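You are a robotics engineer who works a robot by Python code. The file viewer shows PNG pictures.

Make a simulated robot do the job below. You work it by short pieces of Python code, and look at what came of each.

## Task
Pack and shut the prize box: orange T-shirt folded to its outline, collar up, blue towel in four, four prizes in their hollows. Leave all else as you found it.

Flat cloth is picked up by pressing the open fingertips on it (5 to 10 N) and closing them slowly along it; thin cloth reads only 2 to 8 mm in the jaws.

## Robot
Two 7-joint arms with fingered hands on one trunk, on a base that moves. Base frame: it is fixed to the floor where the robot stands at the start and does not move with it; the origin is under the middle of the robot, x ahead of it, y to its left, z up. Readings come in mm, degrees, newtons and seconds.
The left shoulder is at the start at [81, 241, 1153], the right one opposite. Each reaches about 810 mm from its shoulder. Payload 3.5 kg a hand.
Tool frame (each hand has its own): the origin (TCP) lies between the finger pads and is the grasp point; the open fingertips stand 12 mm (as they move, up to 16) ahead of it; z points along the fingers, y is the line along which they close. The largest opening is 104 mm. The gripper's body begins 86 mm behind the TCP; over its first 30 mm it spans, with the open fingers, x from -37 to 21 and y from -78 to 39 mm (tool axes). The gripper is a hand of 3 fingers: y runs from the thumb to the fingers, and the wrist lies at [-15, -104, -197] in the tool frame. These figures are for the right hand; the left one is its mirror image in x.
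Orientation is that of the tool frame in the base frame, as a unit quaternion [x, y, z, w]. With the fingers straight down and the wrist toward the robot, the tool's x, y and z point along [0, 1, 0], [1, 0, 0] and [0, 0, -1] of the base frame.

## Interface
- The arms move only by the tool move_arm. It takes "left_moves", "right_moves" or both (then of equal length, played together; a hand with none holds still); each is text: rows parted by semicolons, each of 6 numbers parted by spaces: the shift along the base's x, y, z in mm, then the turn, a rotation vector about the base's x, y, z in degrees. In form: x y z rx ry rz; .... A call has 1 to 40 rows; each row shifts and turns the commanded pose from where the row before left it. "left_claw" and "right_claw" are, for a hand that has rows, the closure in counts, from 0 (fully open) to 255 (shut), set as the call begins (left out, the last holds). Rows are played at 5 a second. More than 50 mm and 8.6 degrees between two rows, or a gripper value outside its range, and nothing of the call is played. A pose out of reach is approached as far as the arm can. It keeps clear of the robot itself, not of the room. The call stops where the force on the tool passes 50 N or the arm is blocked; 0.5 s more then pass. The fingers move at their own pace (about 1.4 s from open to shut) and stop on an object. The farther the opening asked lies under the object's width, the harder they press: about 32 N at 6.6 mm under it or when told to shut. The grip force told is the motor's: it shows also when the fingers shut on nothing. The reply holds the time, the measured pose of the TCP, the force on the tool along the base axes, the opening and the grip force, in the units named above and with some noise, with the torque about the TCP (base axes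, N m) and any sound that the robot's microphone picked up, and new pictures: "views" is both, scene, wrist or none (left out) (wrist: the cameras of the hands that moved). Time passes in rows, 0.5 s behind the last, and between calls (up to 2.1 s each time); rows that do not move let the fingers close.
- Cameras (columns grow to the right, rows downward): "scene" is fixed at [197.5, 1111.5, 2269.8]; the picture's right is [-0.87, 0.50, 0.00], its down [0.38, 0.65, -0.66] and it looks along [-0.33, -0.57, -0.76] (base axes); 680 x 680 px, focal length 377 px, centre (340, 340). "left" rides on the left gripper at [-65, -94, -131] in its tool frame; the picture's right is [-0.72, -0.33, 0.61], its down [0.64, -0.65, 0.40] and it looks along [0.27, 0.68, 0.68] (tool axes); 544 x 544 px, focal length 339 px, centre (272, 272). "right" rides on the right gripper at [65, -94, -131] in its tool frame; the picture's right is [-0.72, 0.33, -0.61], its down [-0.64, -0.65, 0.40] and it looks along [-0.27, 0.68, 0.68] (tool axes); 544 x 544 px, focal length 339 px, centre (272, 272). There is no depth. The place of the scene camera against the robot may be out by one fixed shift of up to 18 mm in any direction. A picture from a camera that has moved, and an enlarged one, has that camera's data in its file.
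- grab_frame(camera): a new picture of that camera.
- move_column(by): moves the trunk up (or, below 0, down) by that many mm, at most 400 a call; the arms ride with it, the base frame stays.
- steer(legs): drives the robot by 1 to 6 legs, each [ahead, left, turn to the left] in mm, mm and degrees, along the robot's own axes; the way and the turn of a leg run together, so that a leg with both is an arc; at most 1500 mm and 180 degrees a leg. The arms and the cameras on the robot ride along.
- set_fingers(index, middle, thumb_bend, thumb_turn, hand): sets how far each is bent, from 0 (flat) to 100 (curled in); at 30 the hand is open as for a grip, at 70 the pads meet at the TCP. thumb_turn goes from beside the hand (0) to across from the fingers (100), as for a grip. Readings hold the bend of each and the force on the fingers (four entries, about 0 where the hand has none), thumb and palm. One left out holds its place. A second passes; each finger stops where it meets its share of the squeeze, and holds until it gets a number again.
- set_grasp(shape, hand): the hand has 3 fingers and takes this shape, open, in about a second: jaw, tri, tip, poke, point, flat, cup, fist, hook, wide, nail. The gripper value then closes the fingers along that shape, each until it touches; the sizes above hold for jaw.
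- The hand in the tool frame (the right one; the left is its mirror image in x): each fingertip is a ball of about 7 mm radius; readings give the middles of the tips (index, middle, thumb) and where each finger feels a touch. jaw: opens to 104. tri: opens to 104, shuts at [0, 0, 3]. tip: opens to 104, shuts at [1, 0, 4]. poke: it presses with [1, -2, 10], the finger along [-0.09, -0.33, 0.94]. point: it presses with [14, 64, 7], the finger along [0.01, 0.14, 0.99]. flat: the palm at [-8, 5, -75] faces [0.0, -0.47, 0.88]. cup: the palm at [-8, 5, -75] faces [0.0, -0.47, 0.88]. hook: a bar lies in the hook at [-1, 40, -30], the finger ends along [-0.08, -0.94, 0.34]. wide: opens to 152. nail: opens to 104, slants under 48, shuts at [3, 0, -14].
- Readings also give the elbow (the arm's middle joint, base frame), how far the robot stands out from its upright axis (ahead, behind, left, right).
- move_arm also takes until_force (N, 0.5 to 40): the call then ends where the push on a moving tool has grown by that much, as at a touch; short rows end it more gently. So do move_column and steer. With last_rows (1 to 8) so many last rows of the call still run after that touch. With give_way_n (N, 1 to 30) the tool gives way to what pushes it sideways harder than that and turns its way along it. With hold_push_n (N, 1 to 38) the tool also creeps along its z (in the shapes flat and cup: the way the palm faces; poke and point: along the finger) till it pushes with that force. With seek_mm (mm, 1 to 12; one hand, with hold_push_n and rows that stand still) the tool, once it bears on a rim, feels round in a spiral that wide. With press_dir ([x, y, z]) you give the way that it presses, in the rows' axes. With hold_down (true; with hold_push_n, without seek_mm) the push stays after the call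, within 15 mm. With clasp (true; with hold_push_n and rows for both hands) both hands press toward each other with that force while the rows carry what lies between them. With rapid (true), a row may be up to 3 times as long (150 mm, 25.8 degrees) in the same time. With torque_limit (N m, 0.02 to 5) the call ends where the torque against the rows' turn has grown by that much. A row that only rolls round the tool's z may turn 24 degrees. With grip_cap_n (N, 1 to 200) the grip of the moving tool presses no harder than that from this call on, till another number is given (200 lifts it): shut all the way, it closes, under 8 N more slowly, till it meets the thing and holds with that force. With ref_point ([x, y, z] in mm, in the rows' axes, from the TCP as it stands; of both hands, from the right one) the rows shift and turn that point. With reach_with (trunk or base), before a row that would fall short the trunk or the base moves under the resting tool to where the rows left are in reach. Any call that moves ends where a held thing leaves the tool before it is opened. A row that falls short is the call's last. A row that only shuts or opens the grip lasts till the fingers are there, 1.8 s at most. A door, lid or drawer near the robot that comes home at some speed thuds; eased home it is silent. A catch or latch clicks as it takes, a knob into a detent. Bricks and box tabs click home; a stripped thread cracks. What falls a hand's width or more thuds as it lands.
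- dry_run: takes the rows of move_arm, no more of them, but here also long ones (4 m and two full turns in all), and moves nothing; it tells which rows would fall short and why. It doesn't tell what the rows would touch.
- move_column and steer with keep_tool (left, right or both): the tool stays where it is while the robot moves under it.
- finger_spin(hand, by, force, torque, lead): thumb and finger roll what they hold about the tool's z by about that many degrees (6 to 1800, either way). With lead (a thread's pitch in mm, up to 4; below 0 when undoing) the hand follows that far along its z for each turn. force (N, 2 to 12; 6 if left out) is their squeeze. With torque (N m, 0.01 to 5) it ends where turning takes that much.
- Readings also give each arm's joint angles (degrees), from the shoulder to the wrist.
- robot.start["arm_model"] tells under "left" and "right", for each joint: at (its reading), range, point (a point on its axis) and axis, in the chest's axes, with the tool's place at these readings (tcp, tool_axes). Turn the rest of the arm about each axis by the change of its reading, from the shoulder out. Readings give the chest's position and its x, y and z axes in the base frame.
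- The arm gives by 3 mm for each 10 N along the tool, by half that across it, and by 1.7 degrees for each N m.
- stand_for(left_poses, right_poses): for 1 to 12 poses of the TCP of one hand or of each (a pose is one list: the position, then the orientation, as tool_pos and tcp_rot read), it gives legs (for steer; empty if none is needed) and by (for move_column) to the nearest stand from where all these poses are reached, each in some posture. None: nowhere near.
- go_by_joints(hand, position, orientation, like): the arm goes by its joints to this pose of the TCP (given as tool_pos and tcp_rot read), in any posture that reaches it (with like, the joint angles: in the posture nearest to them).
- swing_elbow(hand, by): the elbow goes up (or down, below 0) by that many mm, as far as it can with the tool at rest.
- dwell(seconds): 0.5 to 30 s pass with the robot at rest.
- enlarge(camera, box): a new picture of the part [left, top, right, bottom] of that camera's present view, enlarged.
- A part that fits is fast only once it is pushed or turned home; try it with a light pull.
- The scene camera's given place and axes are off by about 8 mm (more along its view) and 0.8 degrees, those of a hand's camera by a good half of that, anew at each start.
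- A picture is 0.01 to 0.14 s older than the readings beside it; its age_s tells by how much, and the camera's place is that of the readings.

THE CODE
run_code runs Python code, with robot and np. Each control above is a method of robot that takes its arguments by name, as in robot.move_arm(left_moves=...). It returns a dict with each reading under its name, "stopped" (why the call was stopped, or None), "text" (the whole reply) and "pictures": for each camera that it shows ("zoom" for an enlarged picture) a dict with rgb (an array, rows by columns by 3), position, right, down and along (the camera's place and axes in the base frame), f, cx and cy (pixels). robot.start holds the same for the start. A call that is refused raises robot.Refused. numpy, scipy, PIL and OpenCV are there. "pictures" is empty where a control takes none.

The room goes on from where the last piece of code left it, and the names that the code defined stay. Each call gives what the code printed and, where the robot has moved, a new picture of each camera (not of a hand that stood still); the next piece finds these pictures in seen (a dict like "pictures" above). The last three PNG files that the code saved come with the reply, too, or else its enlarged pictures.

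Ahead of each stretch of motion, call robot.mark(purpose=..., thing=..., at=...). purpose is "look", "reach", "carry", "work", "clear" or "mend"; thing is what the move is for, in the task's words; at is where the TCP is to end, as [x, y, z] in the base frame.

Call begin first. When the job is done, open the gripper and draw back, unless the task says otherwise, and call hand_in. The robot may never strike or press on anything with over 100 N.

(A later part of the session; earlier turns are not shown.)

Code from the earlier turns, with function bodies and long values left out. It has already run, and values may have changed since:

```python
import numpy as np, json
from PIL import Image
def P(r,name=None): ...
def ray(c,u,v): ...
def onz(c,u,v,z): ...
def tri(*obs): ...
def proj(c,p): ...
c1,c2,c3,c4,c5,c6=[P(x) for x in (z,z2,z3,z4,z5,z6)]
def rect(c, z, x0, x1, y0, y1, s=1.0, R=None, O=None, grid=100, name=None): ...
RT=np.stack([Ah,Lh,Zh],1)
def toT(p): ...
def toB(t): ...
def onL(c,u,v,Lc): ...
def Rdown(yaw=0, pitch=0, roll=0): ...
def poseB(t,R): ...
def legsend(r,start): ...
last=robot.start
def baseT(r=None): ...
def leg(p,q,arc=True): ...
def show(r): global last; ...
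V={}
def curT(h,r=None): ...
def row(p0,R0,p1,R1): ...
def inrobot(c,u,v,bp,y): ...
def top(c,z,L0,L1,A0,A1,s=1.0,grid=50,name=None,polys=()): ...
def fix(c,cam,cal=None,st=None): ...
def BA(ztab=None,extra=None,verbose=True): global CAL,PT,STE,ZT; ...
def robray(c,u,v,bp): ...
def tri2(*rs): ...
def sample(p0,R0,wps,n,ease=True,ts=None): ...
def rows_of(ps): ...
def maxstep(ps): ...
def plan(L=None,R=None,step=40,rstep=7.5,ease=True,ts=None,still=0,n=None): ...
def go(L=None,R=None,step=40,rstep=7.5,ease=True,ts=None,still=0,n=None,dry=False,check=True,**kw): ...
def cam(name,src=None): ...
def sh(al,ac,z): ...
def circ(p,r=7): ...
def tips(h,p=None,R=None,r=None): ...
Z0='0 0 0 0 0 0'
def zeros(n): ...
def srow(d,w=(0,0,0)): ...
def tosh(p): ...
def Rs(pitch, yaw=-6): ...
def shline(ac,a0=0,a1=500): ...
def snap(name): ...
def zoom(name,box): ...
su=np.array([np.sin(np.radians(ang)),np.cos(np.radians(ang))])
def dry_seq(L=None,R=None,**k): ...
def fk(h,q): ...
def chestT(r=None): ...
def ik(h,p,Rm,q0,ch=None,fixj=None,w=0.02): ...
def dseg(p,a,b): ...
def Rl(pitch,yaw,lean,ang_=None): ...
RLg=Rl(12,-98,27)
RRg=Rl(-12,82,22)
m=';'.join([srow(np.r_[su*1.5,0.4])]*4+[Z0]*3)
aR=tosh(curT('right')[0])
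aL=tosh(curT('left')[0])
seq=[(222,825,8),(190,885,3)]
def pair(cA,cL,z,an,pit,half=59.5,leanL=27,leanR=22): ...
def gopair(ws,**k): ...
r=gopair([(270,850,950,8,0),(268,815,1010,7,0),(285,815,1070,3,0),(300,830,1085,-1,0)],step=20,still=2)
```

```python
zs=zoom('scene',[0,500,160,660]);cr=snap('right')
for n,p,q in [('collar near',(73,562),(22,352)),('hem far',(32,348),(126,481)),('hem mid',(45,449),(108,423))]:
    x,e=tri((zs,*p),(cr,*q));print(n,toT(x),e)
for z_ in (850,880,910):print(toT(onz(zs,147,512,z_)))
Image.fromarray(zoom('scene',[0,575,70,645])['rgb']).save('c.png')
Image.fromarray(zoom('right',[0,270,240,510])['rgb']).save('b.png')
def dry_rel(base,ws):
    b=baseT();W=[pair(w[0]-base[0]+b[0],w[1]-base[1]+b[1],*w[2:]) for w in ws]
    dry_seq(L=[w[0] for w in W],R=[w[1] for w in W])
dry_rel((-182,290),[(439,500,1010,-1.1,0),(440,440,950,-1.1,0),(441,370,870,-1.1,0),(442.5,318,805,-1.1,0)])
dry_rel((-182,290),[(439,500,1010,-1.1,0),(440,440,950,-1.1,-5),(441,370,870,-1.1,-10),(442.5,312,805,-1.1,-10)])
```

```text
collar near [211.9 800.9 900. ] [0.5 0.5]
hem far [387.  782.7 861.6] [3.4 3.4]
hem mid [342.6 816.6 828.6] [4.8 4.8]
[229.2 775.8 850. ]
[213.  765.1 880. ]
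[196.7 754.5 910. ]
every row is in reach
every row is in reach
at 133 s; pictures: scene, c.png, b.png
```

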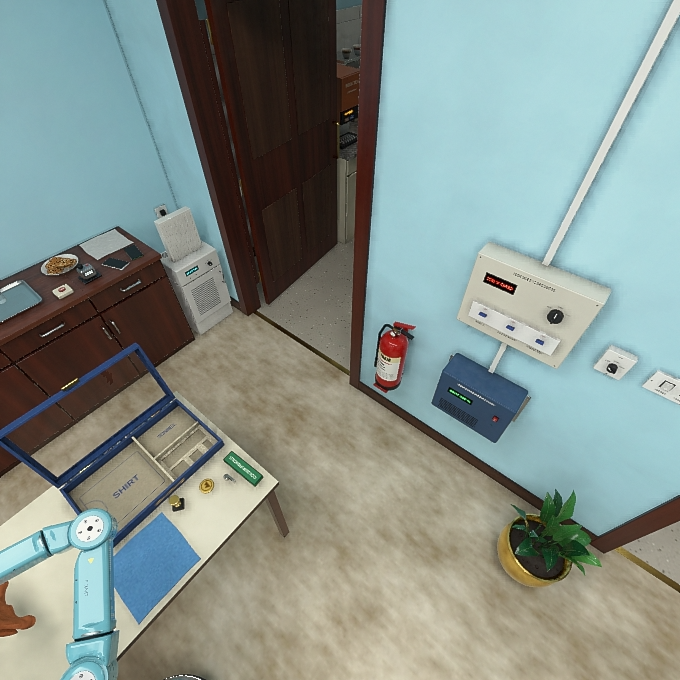

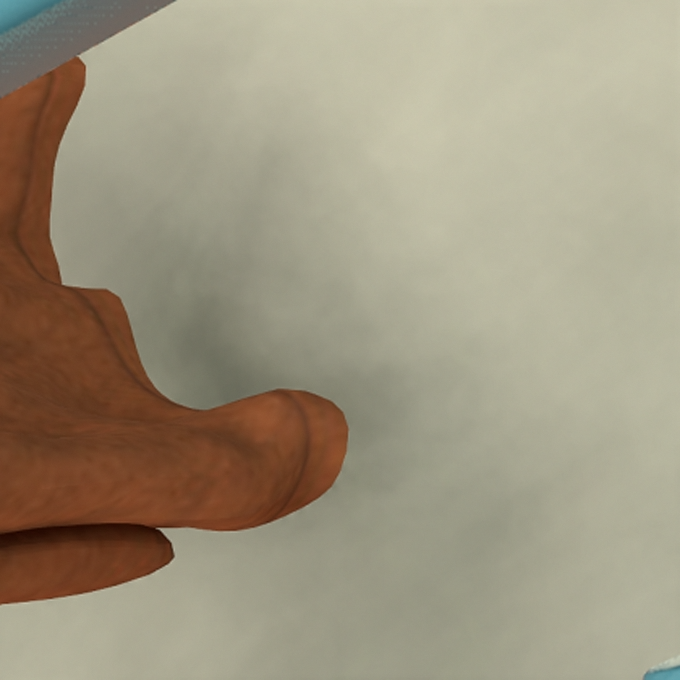

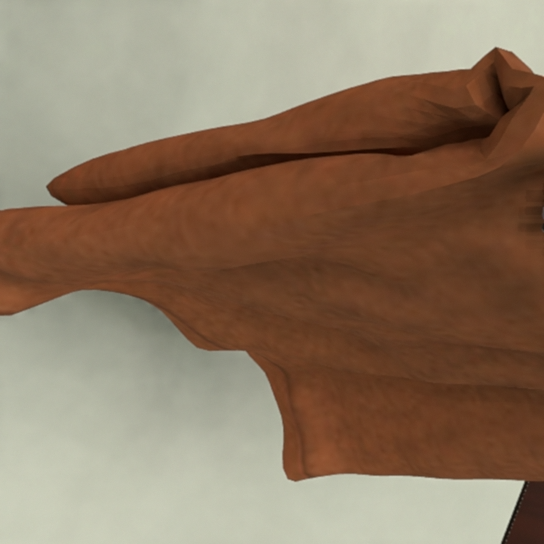

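```python
r=robot.steer(legs=[leg(baseT(),np.array([-184,645,0.]))],keep_tool='both');show(r)
r=gopair([(375,830,1060,-1.1,0),(436,828,1003,-1.1,0)],step=22)
Image.fromarray(zoom('scene',[0,480,160,640])['rgb']).save('c.png')
```

```text
t 138.2 stop None base [-187.   644.    -0.7] chest [-124.   641.7 1155.1] travel [-249.0, 505.0]
  left [ 359.5  829.1 1084.9] F [-0.3 -0.4 -1.6] w 0.0 gf 25.1 ff [0.1, 0.0, 0.0, 0.0, 0.0, 0.1] j [111.0, 56.2, -82.3, 103.2, 107.5, -61.0, -50.6] elb [  86.7 1114.7 1192.4]
  right [ 241.8  829.1 1085. ] F [ 0.1 -0.6 -0.2] w 0.0 gf 24.9 ff [0.0, 0.0, 0.2, 0.1, 0.0, 0.0] j [121.0, -3.3, -88.0, 89.5, 88.3, -54.8, 1.8] elb [ 171.8  447.3 1260.3]
t 140.6 stop None base [-187.   644.    -0.7] chest [-123.8  641.6 1153.6] travel [-249.0, 505.0]
  left [ 496.9  827.3 1003.2] F [-0.4  0.8 -1.2] w 0.0 gf 25.1 ff [0.0, 0.0, 0.1, 0.0, 0.0, 0.0] j [99.6, 36.1, -81.6, 63.6, 110.3, -58.8, -75.8] elb [ 159.  1034.7 1151.5]
  right [ 378.4  827.7 1002.6] F [ 0.7  0.5 -0.3] w 0.0 gf 24.6 ff [0.1, 0.0, 0.1, 0.1, 0.1, 0.1] j [105.4, -9.4, -89.8, 58.2, 92.7, -50.0, -30.4] elb [ 182.9  474.5 1177.8]
at 141 s; pictures: scene, right, left, c.png
```

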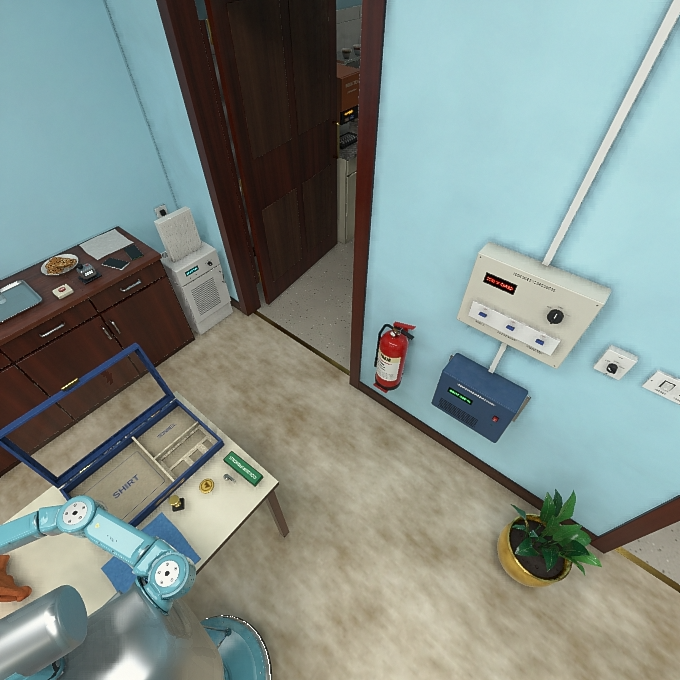

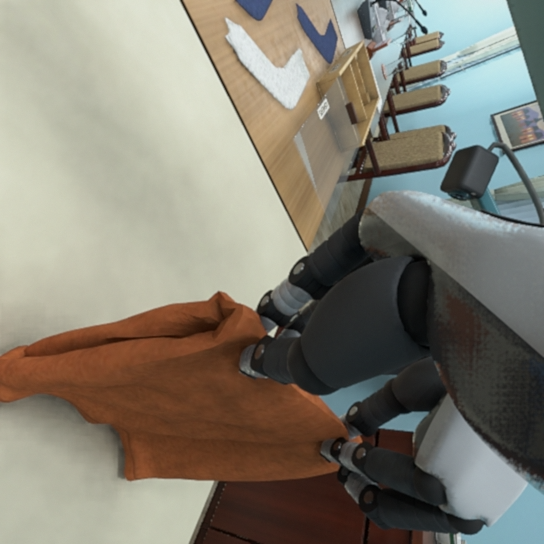

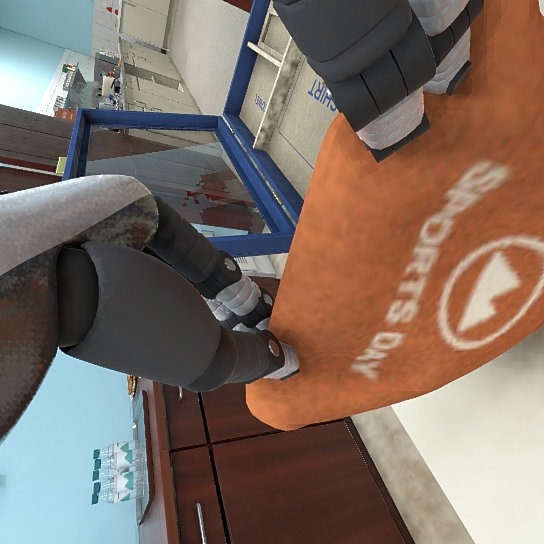

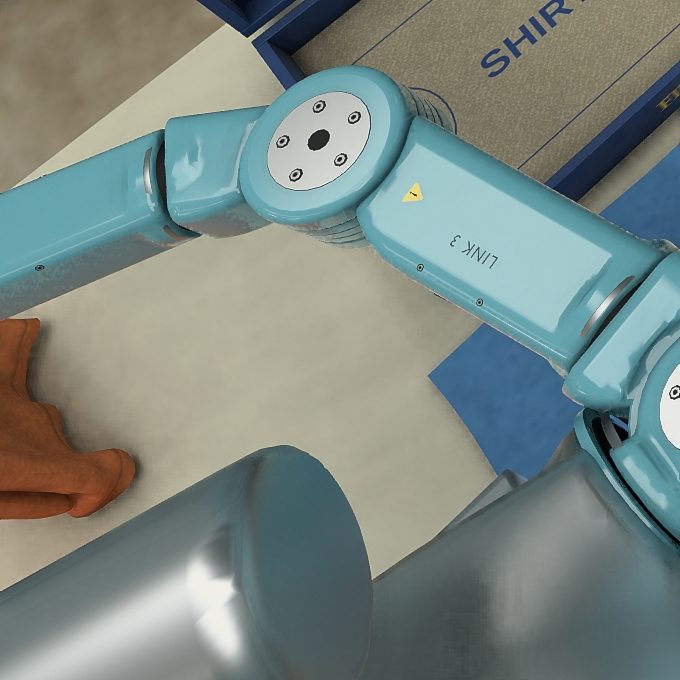

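```python
def baseT(r=None):
    r=r or last
    x,y,h=r['robot x, y, heading'];t=toT([x,y,0])
    ax=RT.T@np.array(r['chest axes'][1]);return np.array([t[0],t[1],np.degrees(np.arctan2(-ax[0],ax[1]))])
b=baseT();print(b)
r=robot.steer(legs=[leg(b,b+[3,-355,0])],until_force=15);show(r)
Image.fromarray(zoom('scene',[20,440,180,600])['rgb']).save('c.png')
```

```text
[-187.   644.    -0.5]
t 148.8 stop None base [-184.5  290.5   -0.9] chest [-123.   288.4 1153.3] travel [-247.0, 507.0]
  left [ 498.7  470.3 1002.5] F [ 0.1  0.4 -0.4] w 0.0 gf 25.3 ff [0.0, 0.0, 0.0, 0.0, 0.0, 0.0] j [99.6, 36.2, -81.7, 63.8, 110.2, -58.8, -75.5] elb [ 163.8  680.4 1151.7]
  right [ 381.2  469.3 1003.7] F [ 0.6  0.2 -0.7] w 0.0 gf 25.3 ff [0.1, 0.1, 0.0, 0.0, 0.0, 0.0] j [105.5, -9.4, -89.9, 58.2, 92.6, -50.0, -30.3] elb [ 186.6  121.1 1177.1]
at 149 s; pictures: scene, right, left, c.png
```

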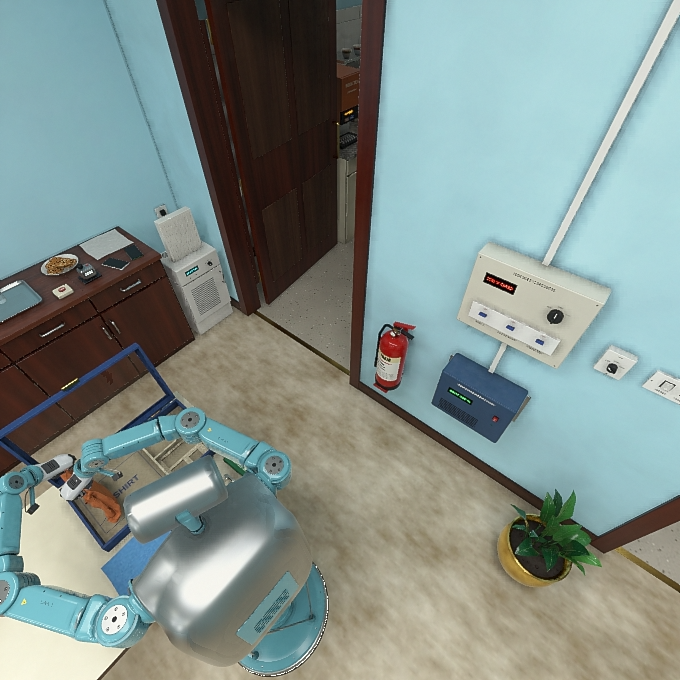

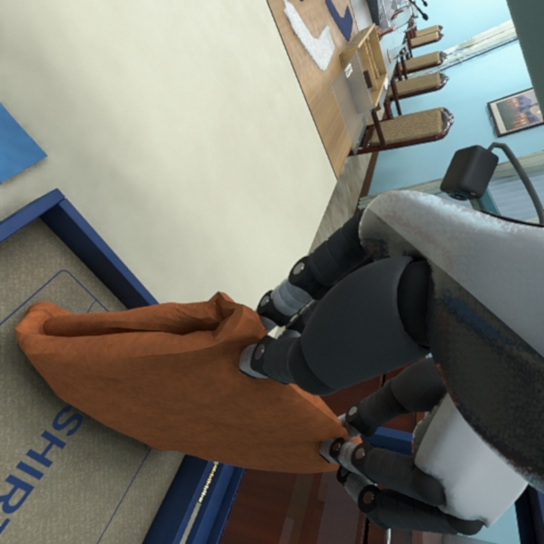

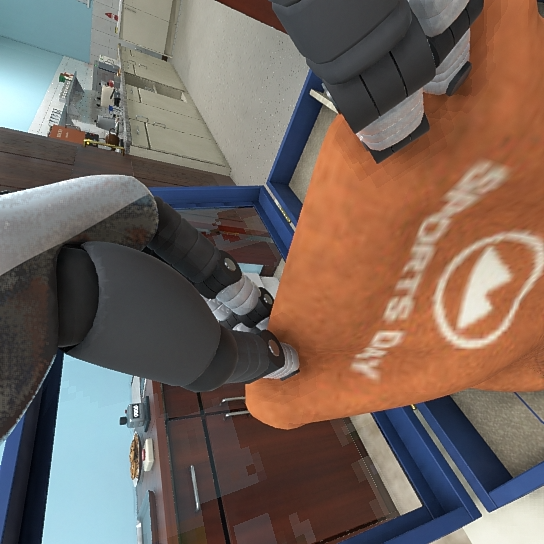

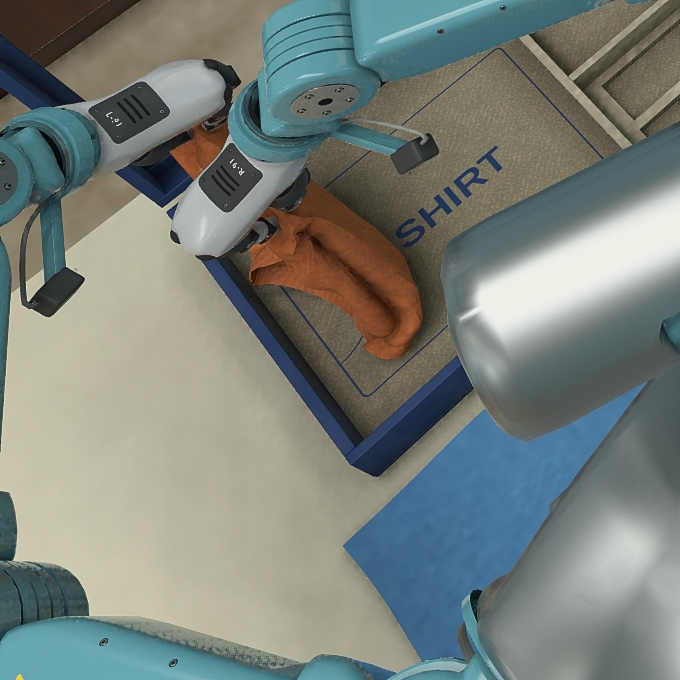

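```python
zs=zoom('scene',[70,470,140,540]);Image.fromarray(zs['rgb']).save('a.png')
zr=zoom('right',[0,250,240,490]);Image.fromarray(zr['rgb']).save('b.png')
zl=zoom('left',[344,250,544,450]);Image.fromarray(zl['rgb']).save('c.png')
```

```text
at 150 s; pictures: a.png, b.png, c.png
```

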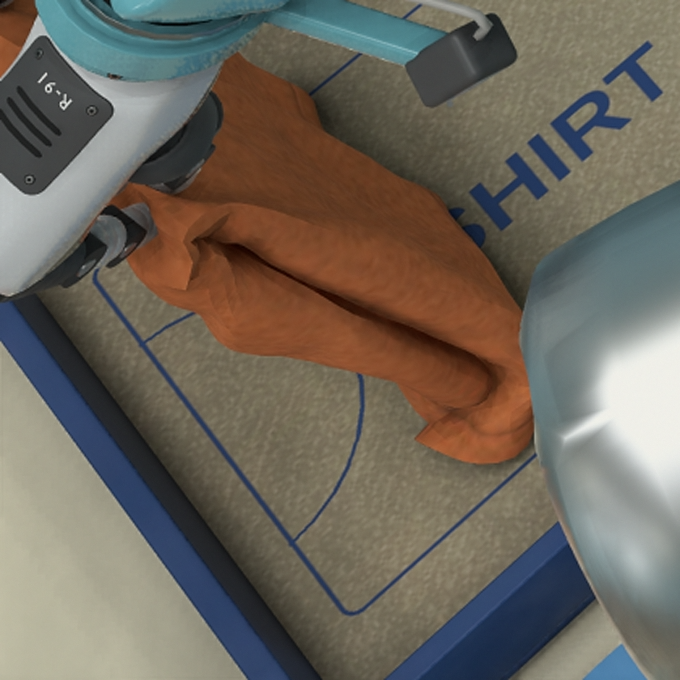

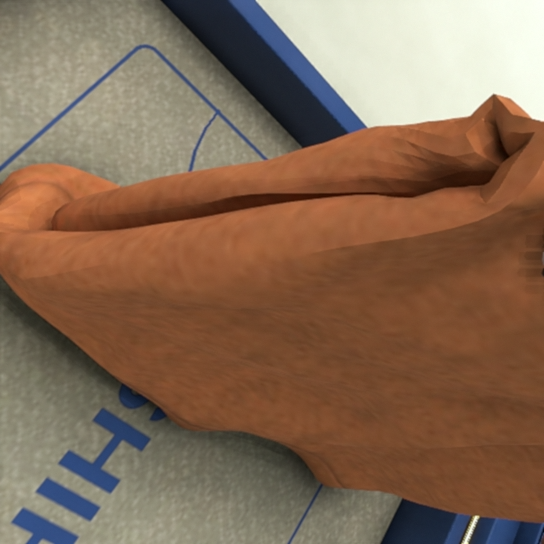

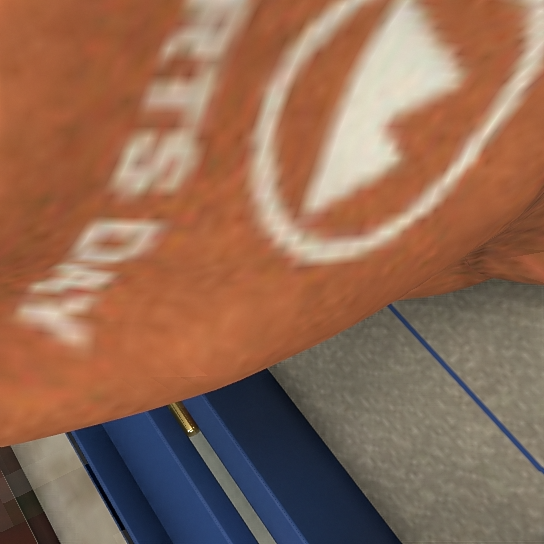

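```python
for n,p,q in [('collar near',(492,385),(53,216)),('hem far',(312,97),(327,486)),('hem mid',(432,190),(190,428)),('ridge near',(190,290),(497,95))]:
    x,e=tri((zs,*p),(zr,*q));print(n,toT(x),e)
for p in [(417,437),(490,463),(530,425),(352,614),(97,272)]:print(p,toT(onz(zs,*p,775)),toT(onz(zs,*p,770)))
print(toT(onz(zr,146,45,770)),toT(onz(zr,218,113,770)),toT(onz(zs,293,543,770)))
```

```text
collar near [353.  448.6 810.4] [0.4 0.4]
hem far [527.6 440.4 786.3] [1. 1.]
hem mid [457.3 428.9 782.3] [0.5 0.5]
ridge near [351.6 477.4 985.1] [0.6 0.6]
(417, 437) [379.1 481.6 775. ] [382.2 482.3 770. ]
(490, 463) [349.1 468.5 775. ] [352.  469.1 770. ]
(530, 425) [350.2 451.5 775. ] [353.2 452.1 770. ]
(352, 614) [338.8 528.9 775. ] [341.7 529.7 770. ]
(97, 272) [533.1 531.2 775. ] [536.7 532.  770. ]
[340.  528.1 770. ] [381.5 529.9 770. ] [382.1 531.7 770. ]
at 150 s; pictures: none, as the robot has not moved
```

```python
an=-1.1
r=gopair([(439.5,480,1020,an,-4),(439,520,1027,an,-15),(438.5,548,1022,an,-22),(438.5,538,1000,an,-22),(439,500,972,an,-20),(440,445,928,an,-17)],step=16)
Image.fromarray(zoom('scene',[50,450,170,570])['rgb']).save('a.png')
```

```text
t 155.1 stop None base [-184.6  290.7   -0.9] chest [-123.2  289.  1154.9] travel [-247.0, 507.0]
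  left [500.4 446.  929. ] F [-0.9 -0.9  0.1] w 0.0 gf 24.8 ff [0.1, 0.1, 0.0, 0.0, 0.0, 0.0] j [99.3, 28.3, -93.1, 67.6, 88.7, -53.7, -52.9] elb [ 180.6  642.2 1151.6]
  right [381.8 444.6 927.2] F [-1.2 -0.5 -0.6] w 0.0 gf 24.8 ff [0.0, 0.1, 0.0, 0.0, 0.0, 0.1] j [90.2, 4.3, -89.2, 68.7, 101.0, -31.7, -50.2] elb [ 192.5   51.8 1101.6]
at 155 s; pictures: scene, right, left, a.png
```

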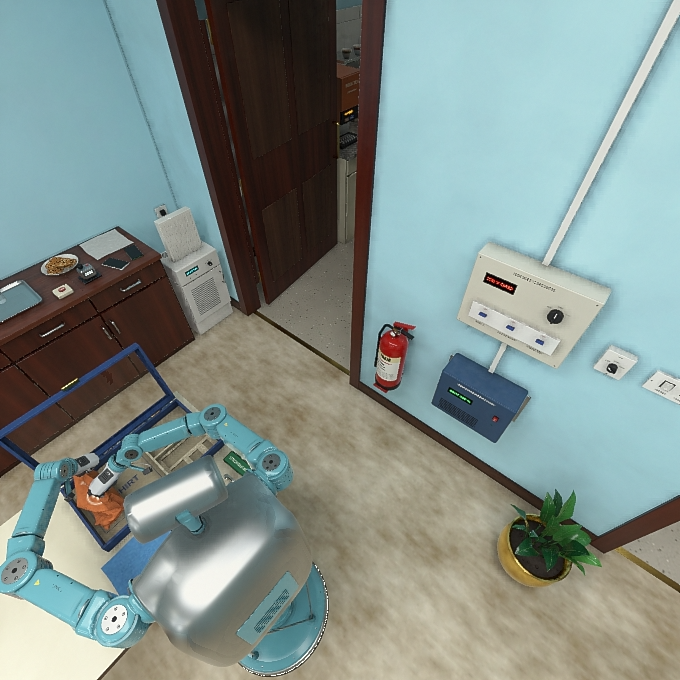

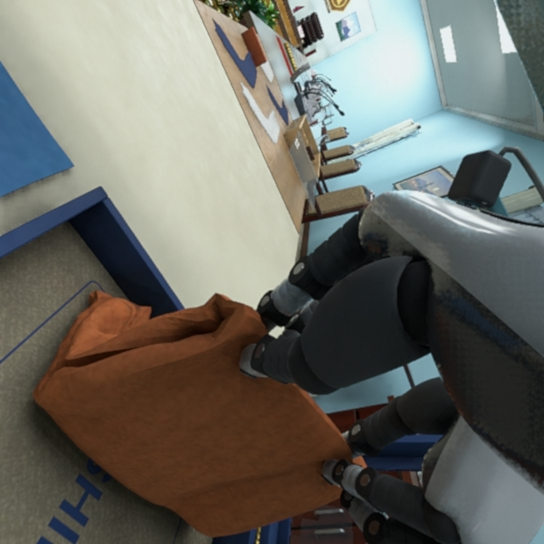

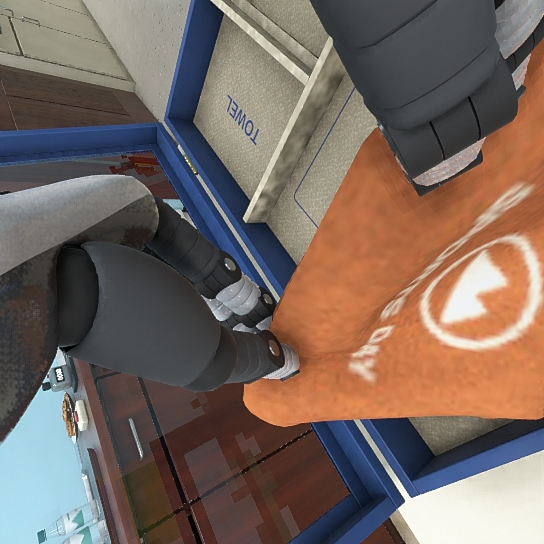

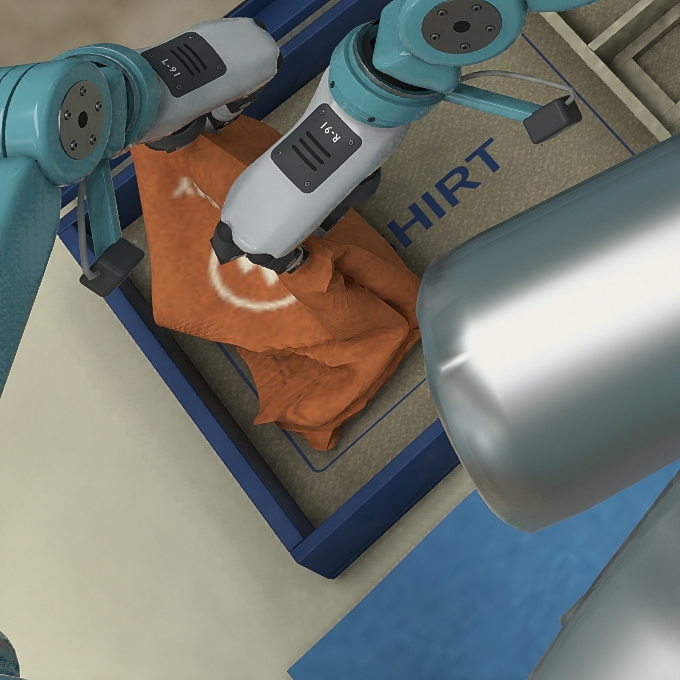

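```python
r=gopair([(441,385,880,an,-13),(442,335,842,an,-10),(442.5,316,822,an,-8)],step=14)
Image.fromarray(zoom('scene',[50,430,180,560])['rgb']).save('a.png')
top(zoom('scene',[50,430,180,560]),785,230,600,270,620,2.2,name='b.png',polys=[[toT(PT[k]) for k in('olBL','olFL','olFR','olBR','olBL')]])
```

```text
t 159.1 stop None base [-184.6  290.7   -0.9] chest [-122.1  290.1 1153.8] travel [-247.0, 507.0]
  left [502.4 318.1 823. ] F [-0.9  0.4  0.1] w 0.0 gf 24.7 ff [0.0, 0.1, 0.1, 0.0, 0.0, 0.1] j [86.1, 9.9, -90.8, 48.7, 90.7, -40.6, -60.5] elb [ 196.5  548.9 1076. ]
  right [382.  316.2 821.5] F [ 1.1  0.7 -0.4] w 0.0 gf 25.1 ff [0.0, 0.0, 0.0, 0.1, 0.1, 0.0] j [85.9, 20.8, -98.4, 80.4, 94.0, -26.9, -49.7] elb [ 175.   -37.6 1075.4]
at 159 s; pictures: scene, right, left, a.png, b.png
```

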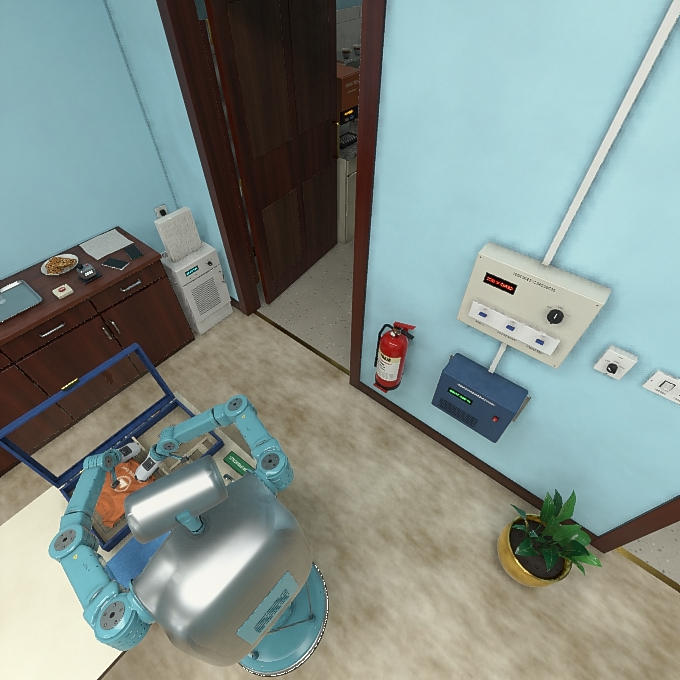

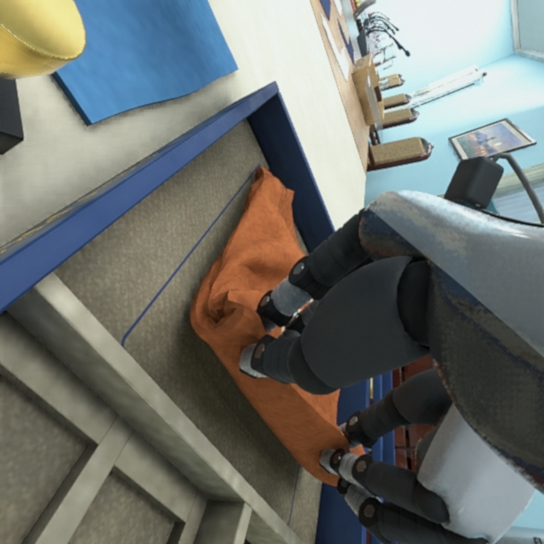

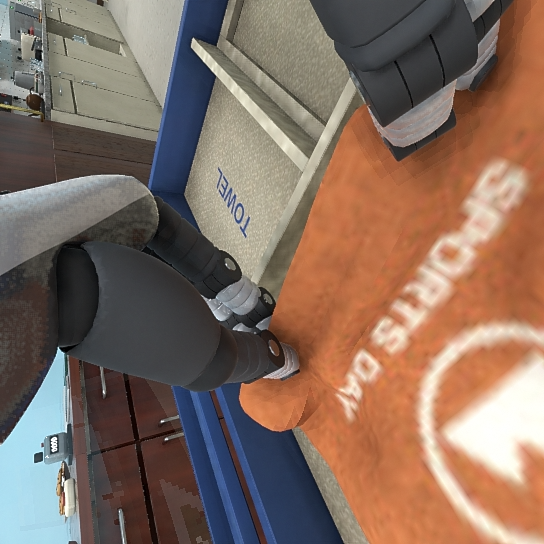

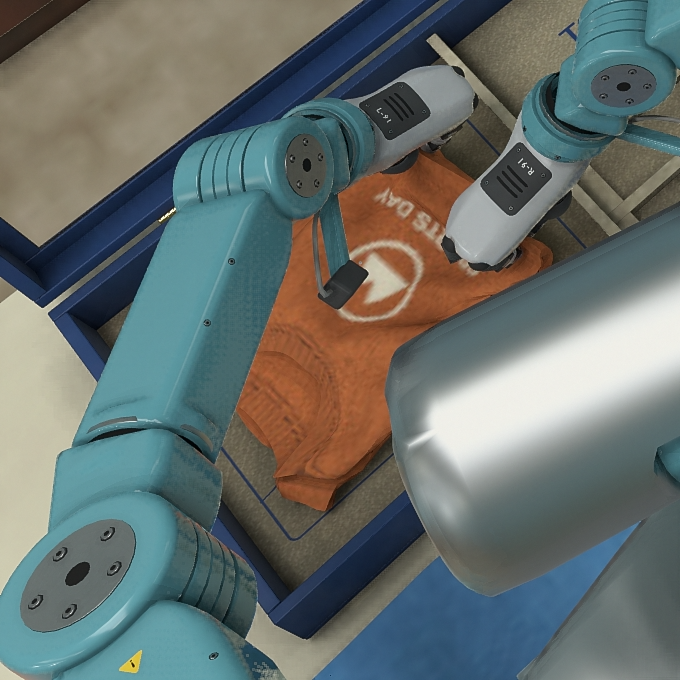

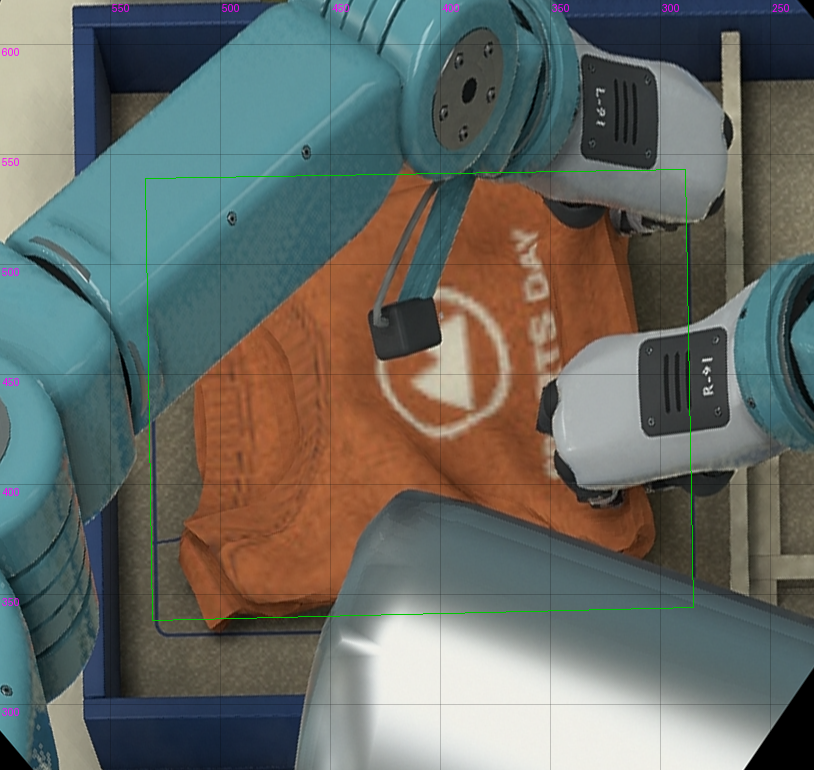

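```python
r=gopair([(442,316,801,an,-10)],step=8)
robot.mark(purpose='clear',thing='orange T-shirt',at=list(toB((380,300,900))))
W=pair(442,316,802,an,-8)
r=go(L=[W[0]],R=[W[1]],n=3,left_claw=195,right_claw=195)
r=gopair([(441,314,830,an,-4),(430,318,900,an,0)],step=22)
V['p27']=dict(right=snap('right'),left=snap('left'))
OL=[toT(PT[k]) for k in('olBL','olFL','olFR','olBR','olBL')]
top(zoom('scene',[50,430,180,560]),785,230,600,270,620,2.2,name='b.png',polys=[OL])
top(V['p27']['right'],785,230,600,270,620,2.2,name='a.png',polys=[OL])
top(V['p27']['left'],785,230,600,270,620,2.2,name='c.png',polys=[OL])
```

```text
t 160.7 stop None base [-184.6  290.7   -0.9] chest [-122.3  289.9 1153.8] travel [-247.0, 507.0]
  left [500.  315.9 801.3] F [-1.2 -1.3  1. ] w 0.0 gf 24.8 ff [0.1, 0.0, 0.1, 0.0, 0.0, 0.0] j [84.3, 7.7, -91.8, 45.8, 88.3, -39.2, -59.1] elb [ 191.5  532.5 1066.3]
  right [382.5 313.3 802.3] F [0.8 0.4 1.7] w 0.0 gf 25.0 ff [0.0, 0.1, 0.0, 0.0, 0.1, 0.0] j [81.0, 20.8, -95.1, 77.0, 98.4, -26.7, -58.9] elb [ 165.1  -37.5 1054.1]
t 161.8 stop None base [-184.6  290.7   -0.9] chest [-122.1  290.1 1153.8] travel [-247.0, 507.0]
  left [503.2 317.3 801.2] F [-0.  -0.1  0.6] w 27.5 gf 11.1 ff [0.0, 0.0, 0.1, 0.0, 0.0, 0.1] j [83.4, 8.2, -89.9, 45.1, 90.5, -38.9, -63.1] elb [ 190.2  538.6 1065.2]
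  right [381.9 316.1 801.7] F [ 0.1 -0.9  0.4] w 29.4 gf 17.8 ff [0.0, 0.0, 0.1, 0.1, 0.0, 0.0] j [82.7, 19.7, -97.2, 77.0, 95.5, -26.8, -54.2] elb [ 172.   -30.9 1056.7]
t 163.4 stop stopped in row 5 (left hand): the held thing left the tool; the commanded pose is now the measured one base [-184.4  290.6   -0.9] chest [-121.7  289.9 1153.9] travel [-247.0, 507.0]
  left [495.8 316.6 858.5] F [-0.7  0.2 -0.3] w 24.4 gf 0.0 ff [0.0, 0.0, 0.1, 0.0, 0.0, 0.0] j [87.5, 15.5, -87.7, 56.5, 94.8, -41.4, -62.3] elb [ 194.   579.1 1085.1]
  right [377.6 312.2 860.2] F [ 0.1 -0.5 -0.8] w 24.2 gf 0.0 ff [0.0, 0.0, 0.0, 0.1, 0.1, 0.1] j [94.5, 19.9, -101.9, 85.0, 87.5, -32.1, -35.0] elb [ 184.9  -31.8 1116.2]
at 163 s; pictures: scene, right, left, b.png, a.png, c.png
```

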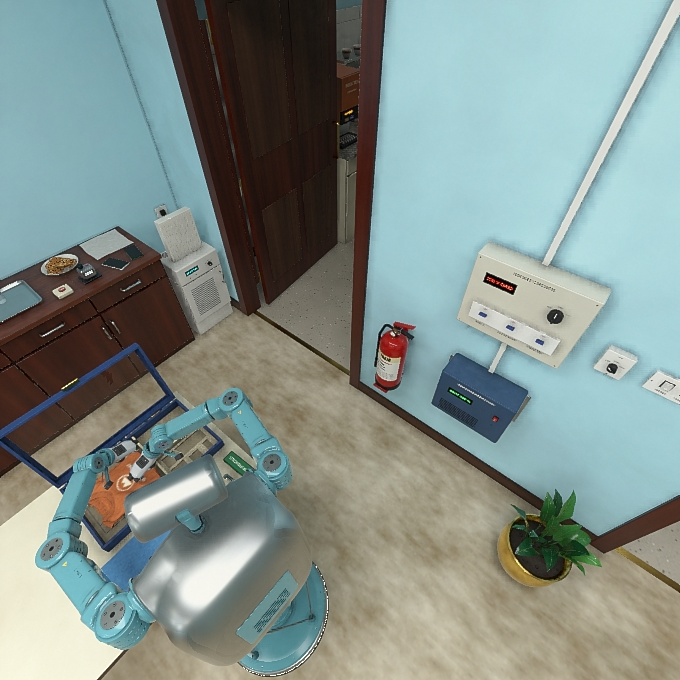

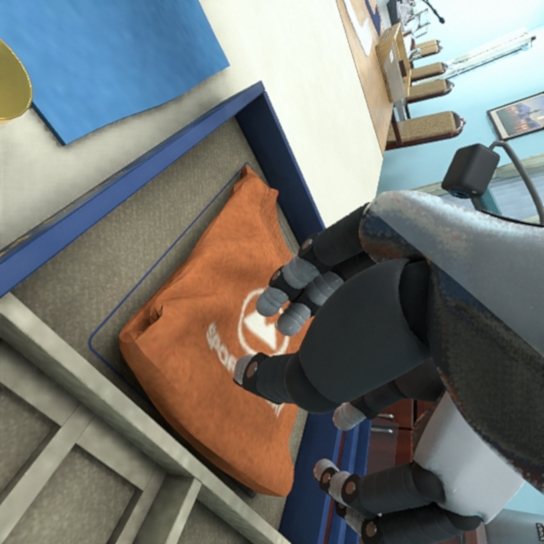

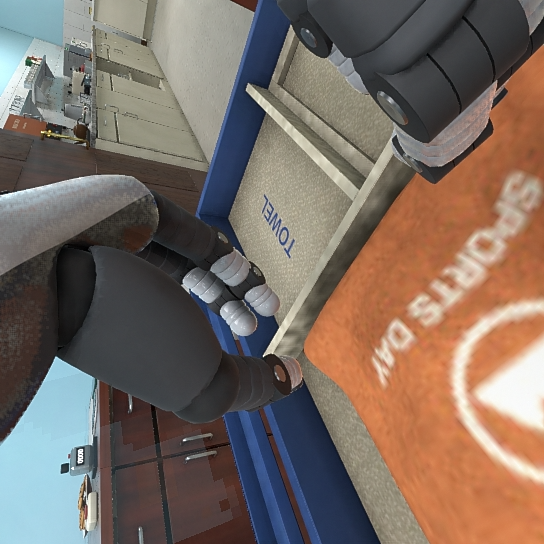

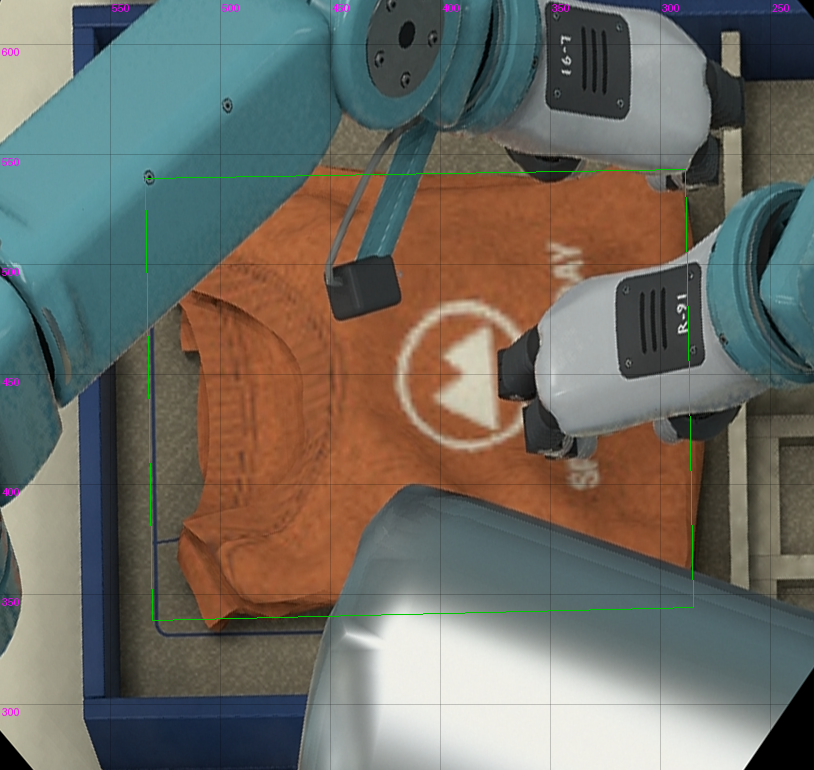

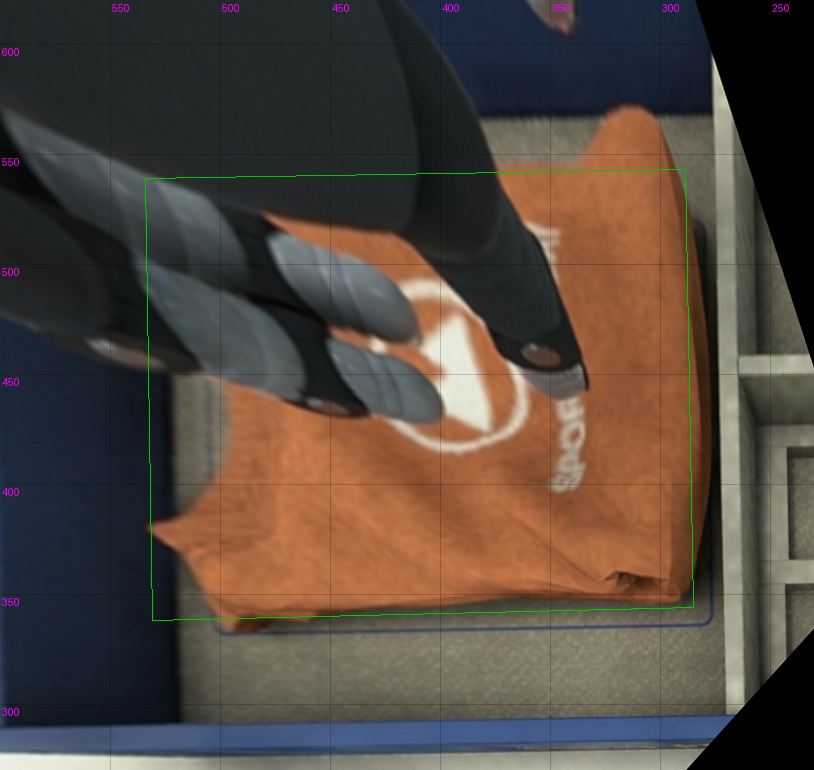

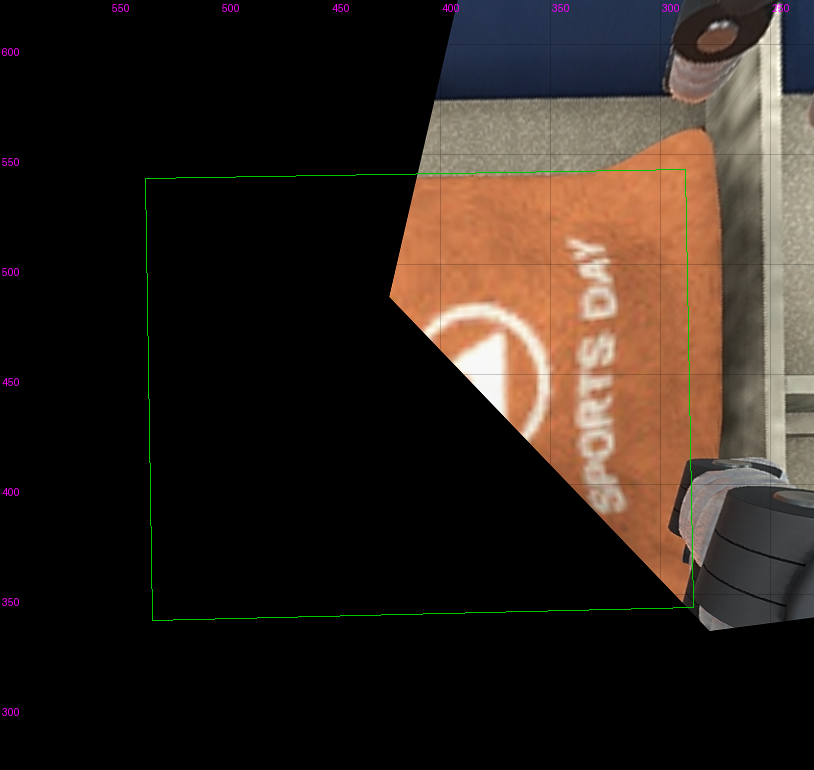

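```python
top(fix(c1,'scene'),763,330,630,-20,290,2.6,name='a.png')
robot.mark(purpose='reach',thing='blue towel, both near corners',at=list(toB((36,380,773))))
r=go(L=[((470,335,915),Rl(0,-85,22,0)),((350,400,930),Rl(0,-40,8,0)),((222,390,890),Rs(0,0))],R=[((350,290,915),Rl(0,85,18,0)),((270,215,930),Rl(0,40,6,0)),((222,190,890),Rs(0,0))],step=42,left_claw=195,right_claw=195)
zs=zoom('scene',[50,430,180,560]);Image.fromarray(zs['rgb']).save('c.png')
V['p28']=dict(right=snap('right'),left=snap('left'))
top(zs,790,230,600,270,620,2.2,name='b.png',polys=[OL])
```

```text
t 167.3 stop None base [-184.6  290.7   -0.9] chest [-121.9  289.7 1152.7] travel [-247.0, 507.0]
  left [219.  390.8 890.2] F [ 0.5  0.1 -0.7] w 24.8 gf 0.1 ff [0.0, 0.0, 0.0, 0.0, 0.0, 0.0] j [87.2, 36.8, -92.7, 139.5, 39.3, -99.0, 100.2] elb [ 156.7  682.9 1090.5]
  right [223.1 189.5 889.5] F [ 0.   0.3 -0.9] w 25.6 gf 0.0 ff [0.0, 0.0, 0.0, 0.0, 0.0, 0.1] j [91.8, 34.2, -97.1, 137.5, 40.5, -95.8, 102.4] elb [ 152.9 -101.6 1108.9]
at 167 s; pictures: scene, right, left, a.png, c.png, b.png
```

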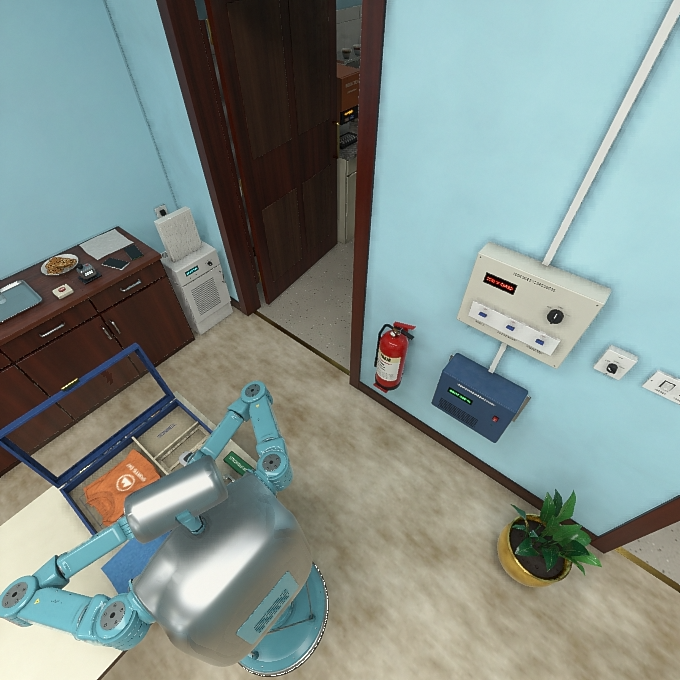

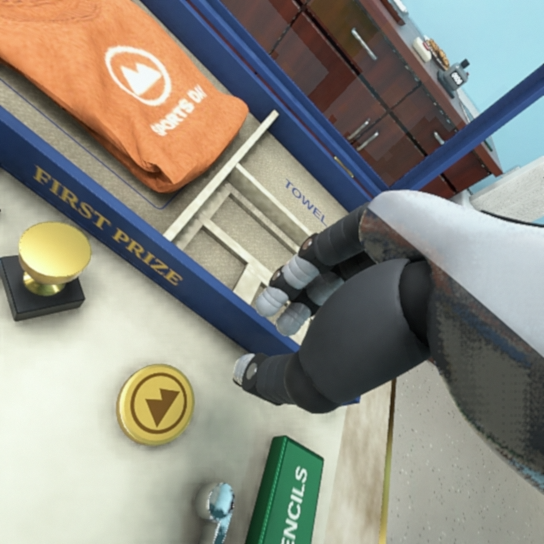

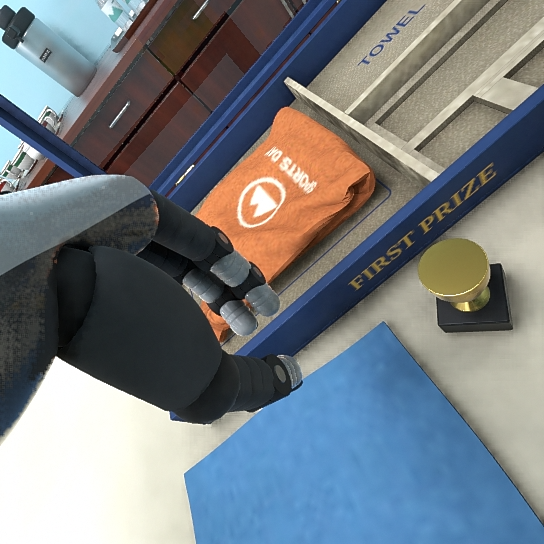

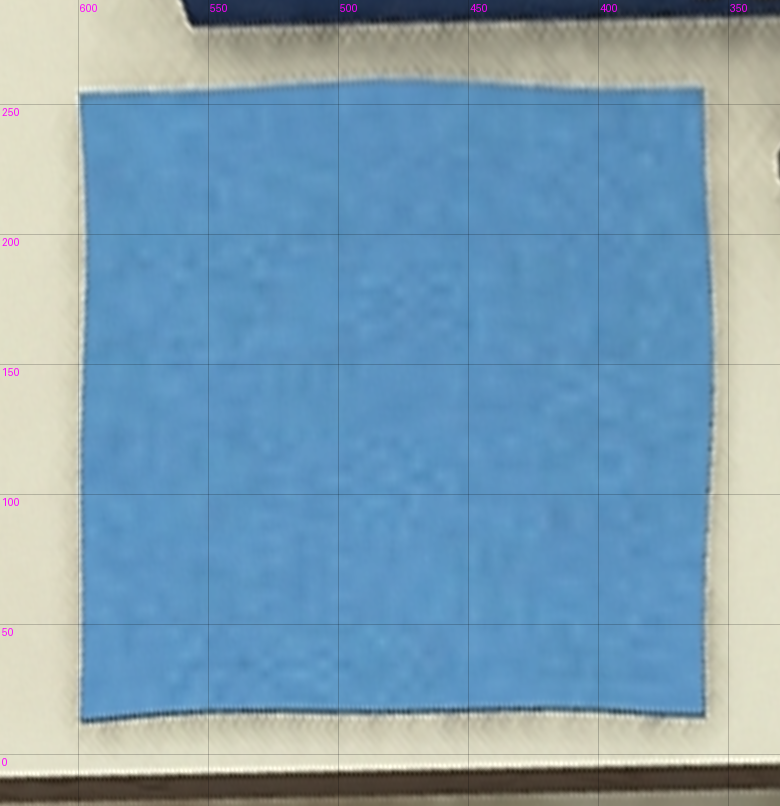

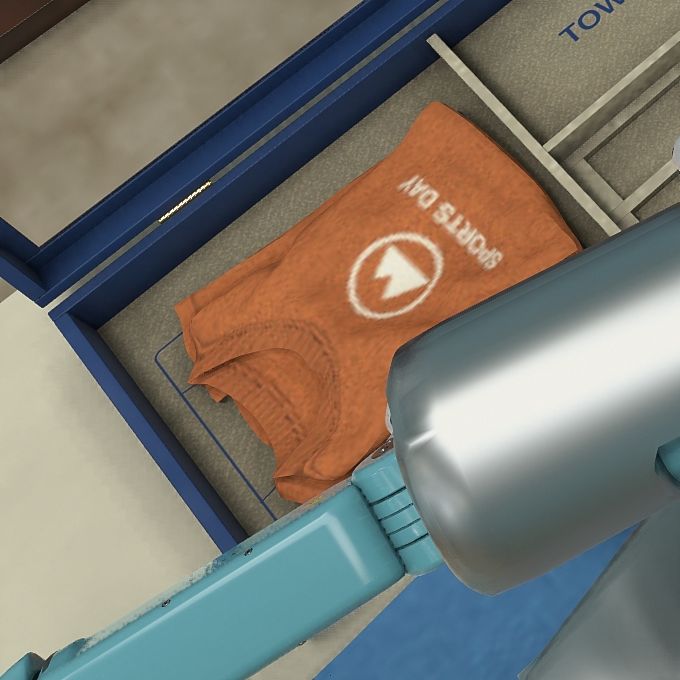

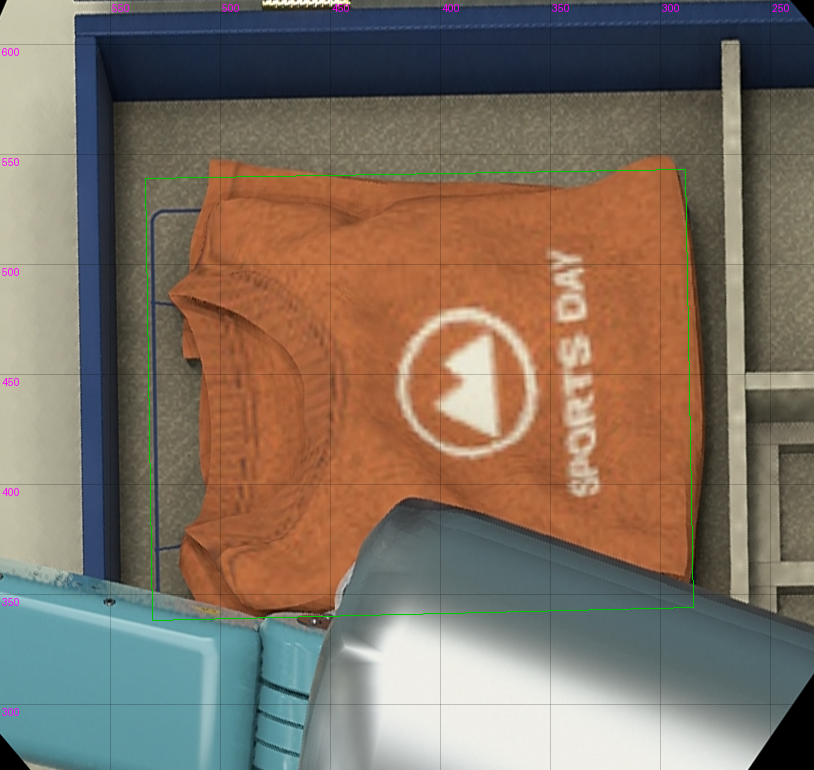

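```python
V['p28raw']=dict(seen)
V['p28a']=P(robot.enlarge(camera='left',box=[364,0,544,180]))
V['p28b']=P(robot.enlarge(camera='left',box=[384,200,544,360]))
V['p28c']=P(robot.enlarge(camera='right',box=[0,190,160,350]))
V['p28d']=P(robot.enlarge(camera='right',box=[100,330,314,544]))
V['p28e']=P(robot.enlarge(camera='right',box=[150,140,330,320]))
b=baseT()
r=robot.steer(legs=[leg(b,np.array([-368,479,0.]))]);show(r)
V['p29']=dict(right=snap('right'),left=snap('left'))
top(V['p29']['right'],763,330,630,-20,290,2.6,name='a.png')
top(V['p29']['left'],763,330,630,-20,290,2.6,name='b.png')
```

```text
t 169.3 stop None base [-367.5  484.3    0. ] chest [-301.4  480.5 1151.5] travel [-246.0, 508.0]
  left [ 38.7 587.8 889.8] F [-0.4 -0.1  0.2] w 24.8 gf 0.1 ff [0.0, 0.0, 0.0, 0.0, 0.0, 0.0] j [87.2, 36.9, -92.6, 139.4, 39.4, -98.9, 100.1] elb [ -31.6  878.1 1089. ]
  right [ 44.1 386.7 888.7] F [ 0.8  0.  -1. ] w 25.6 gf 0.1 ff [0.0, 0.0, 0.1, 0.0, 0.0, 0.0] j [91.8, 34.2, -97.1, 137.5, 40.5, -95.8, 102.3] elb [ -19.6   92.2 1106.8]
at 169 s; pictures: scene, right, left, a.png, b.png
```

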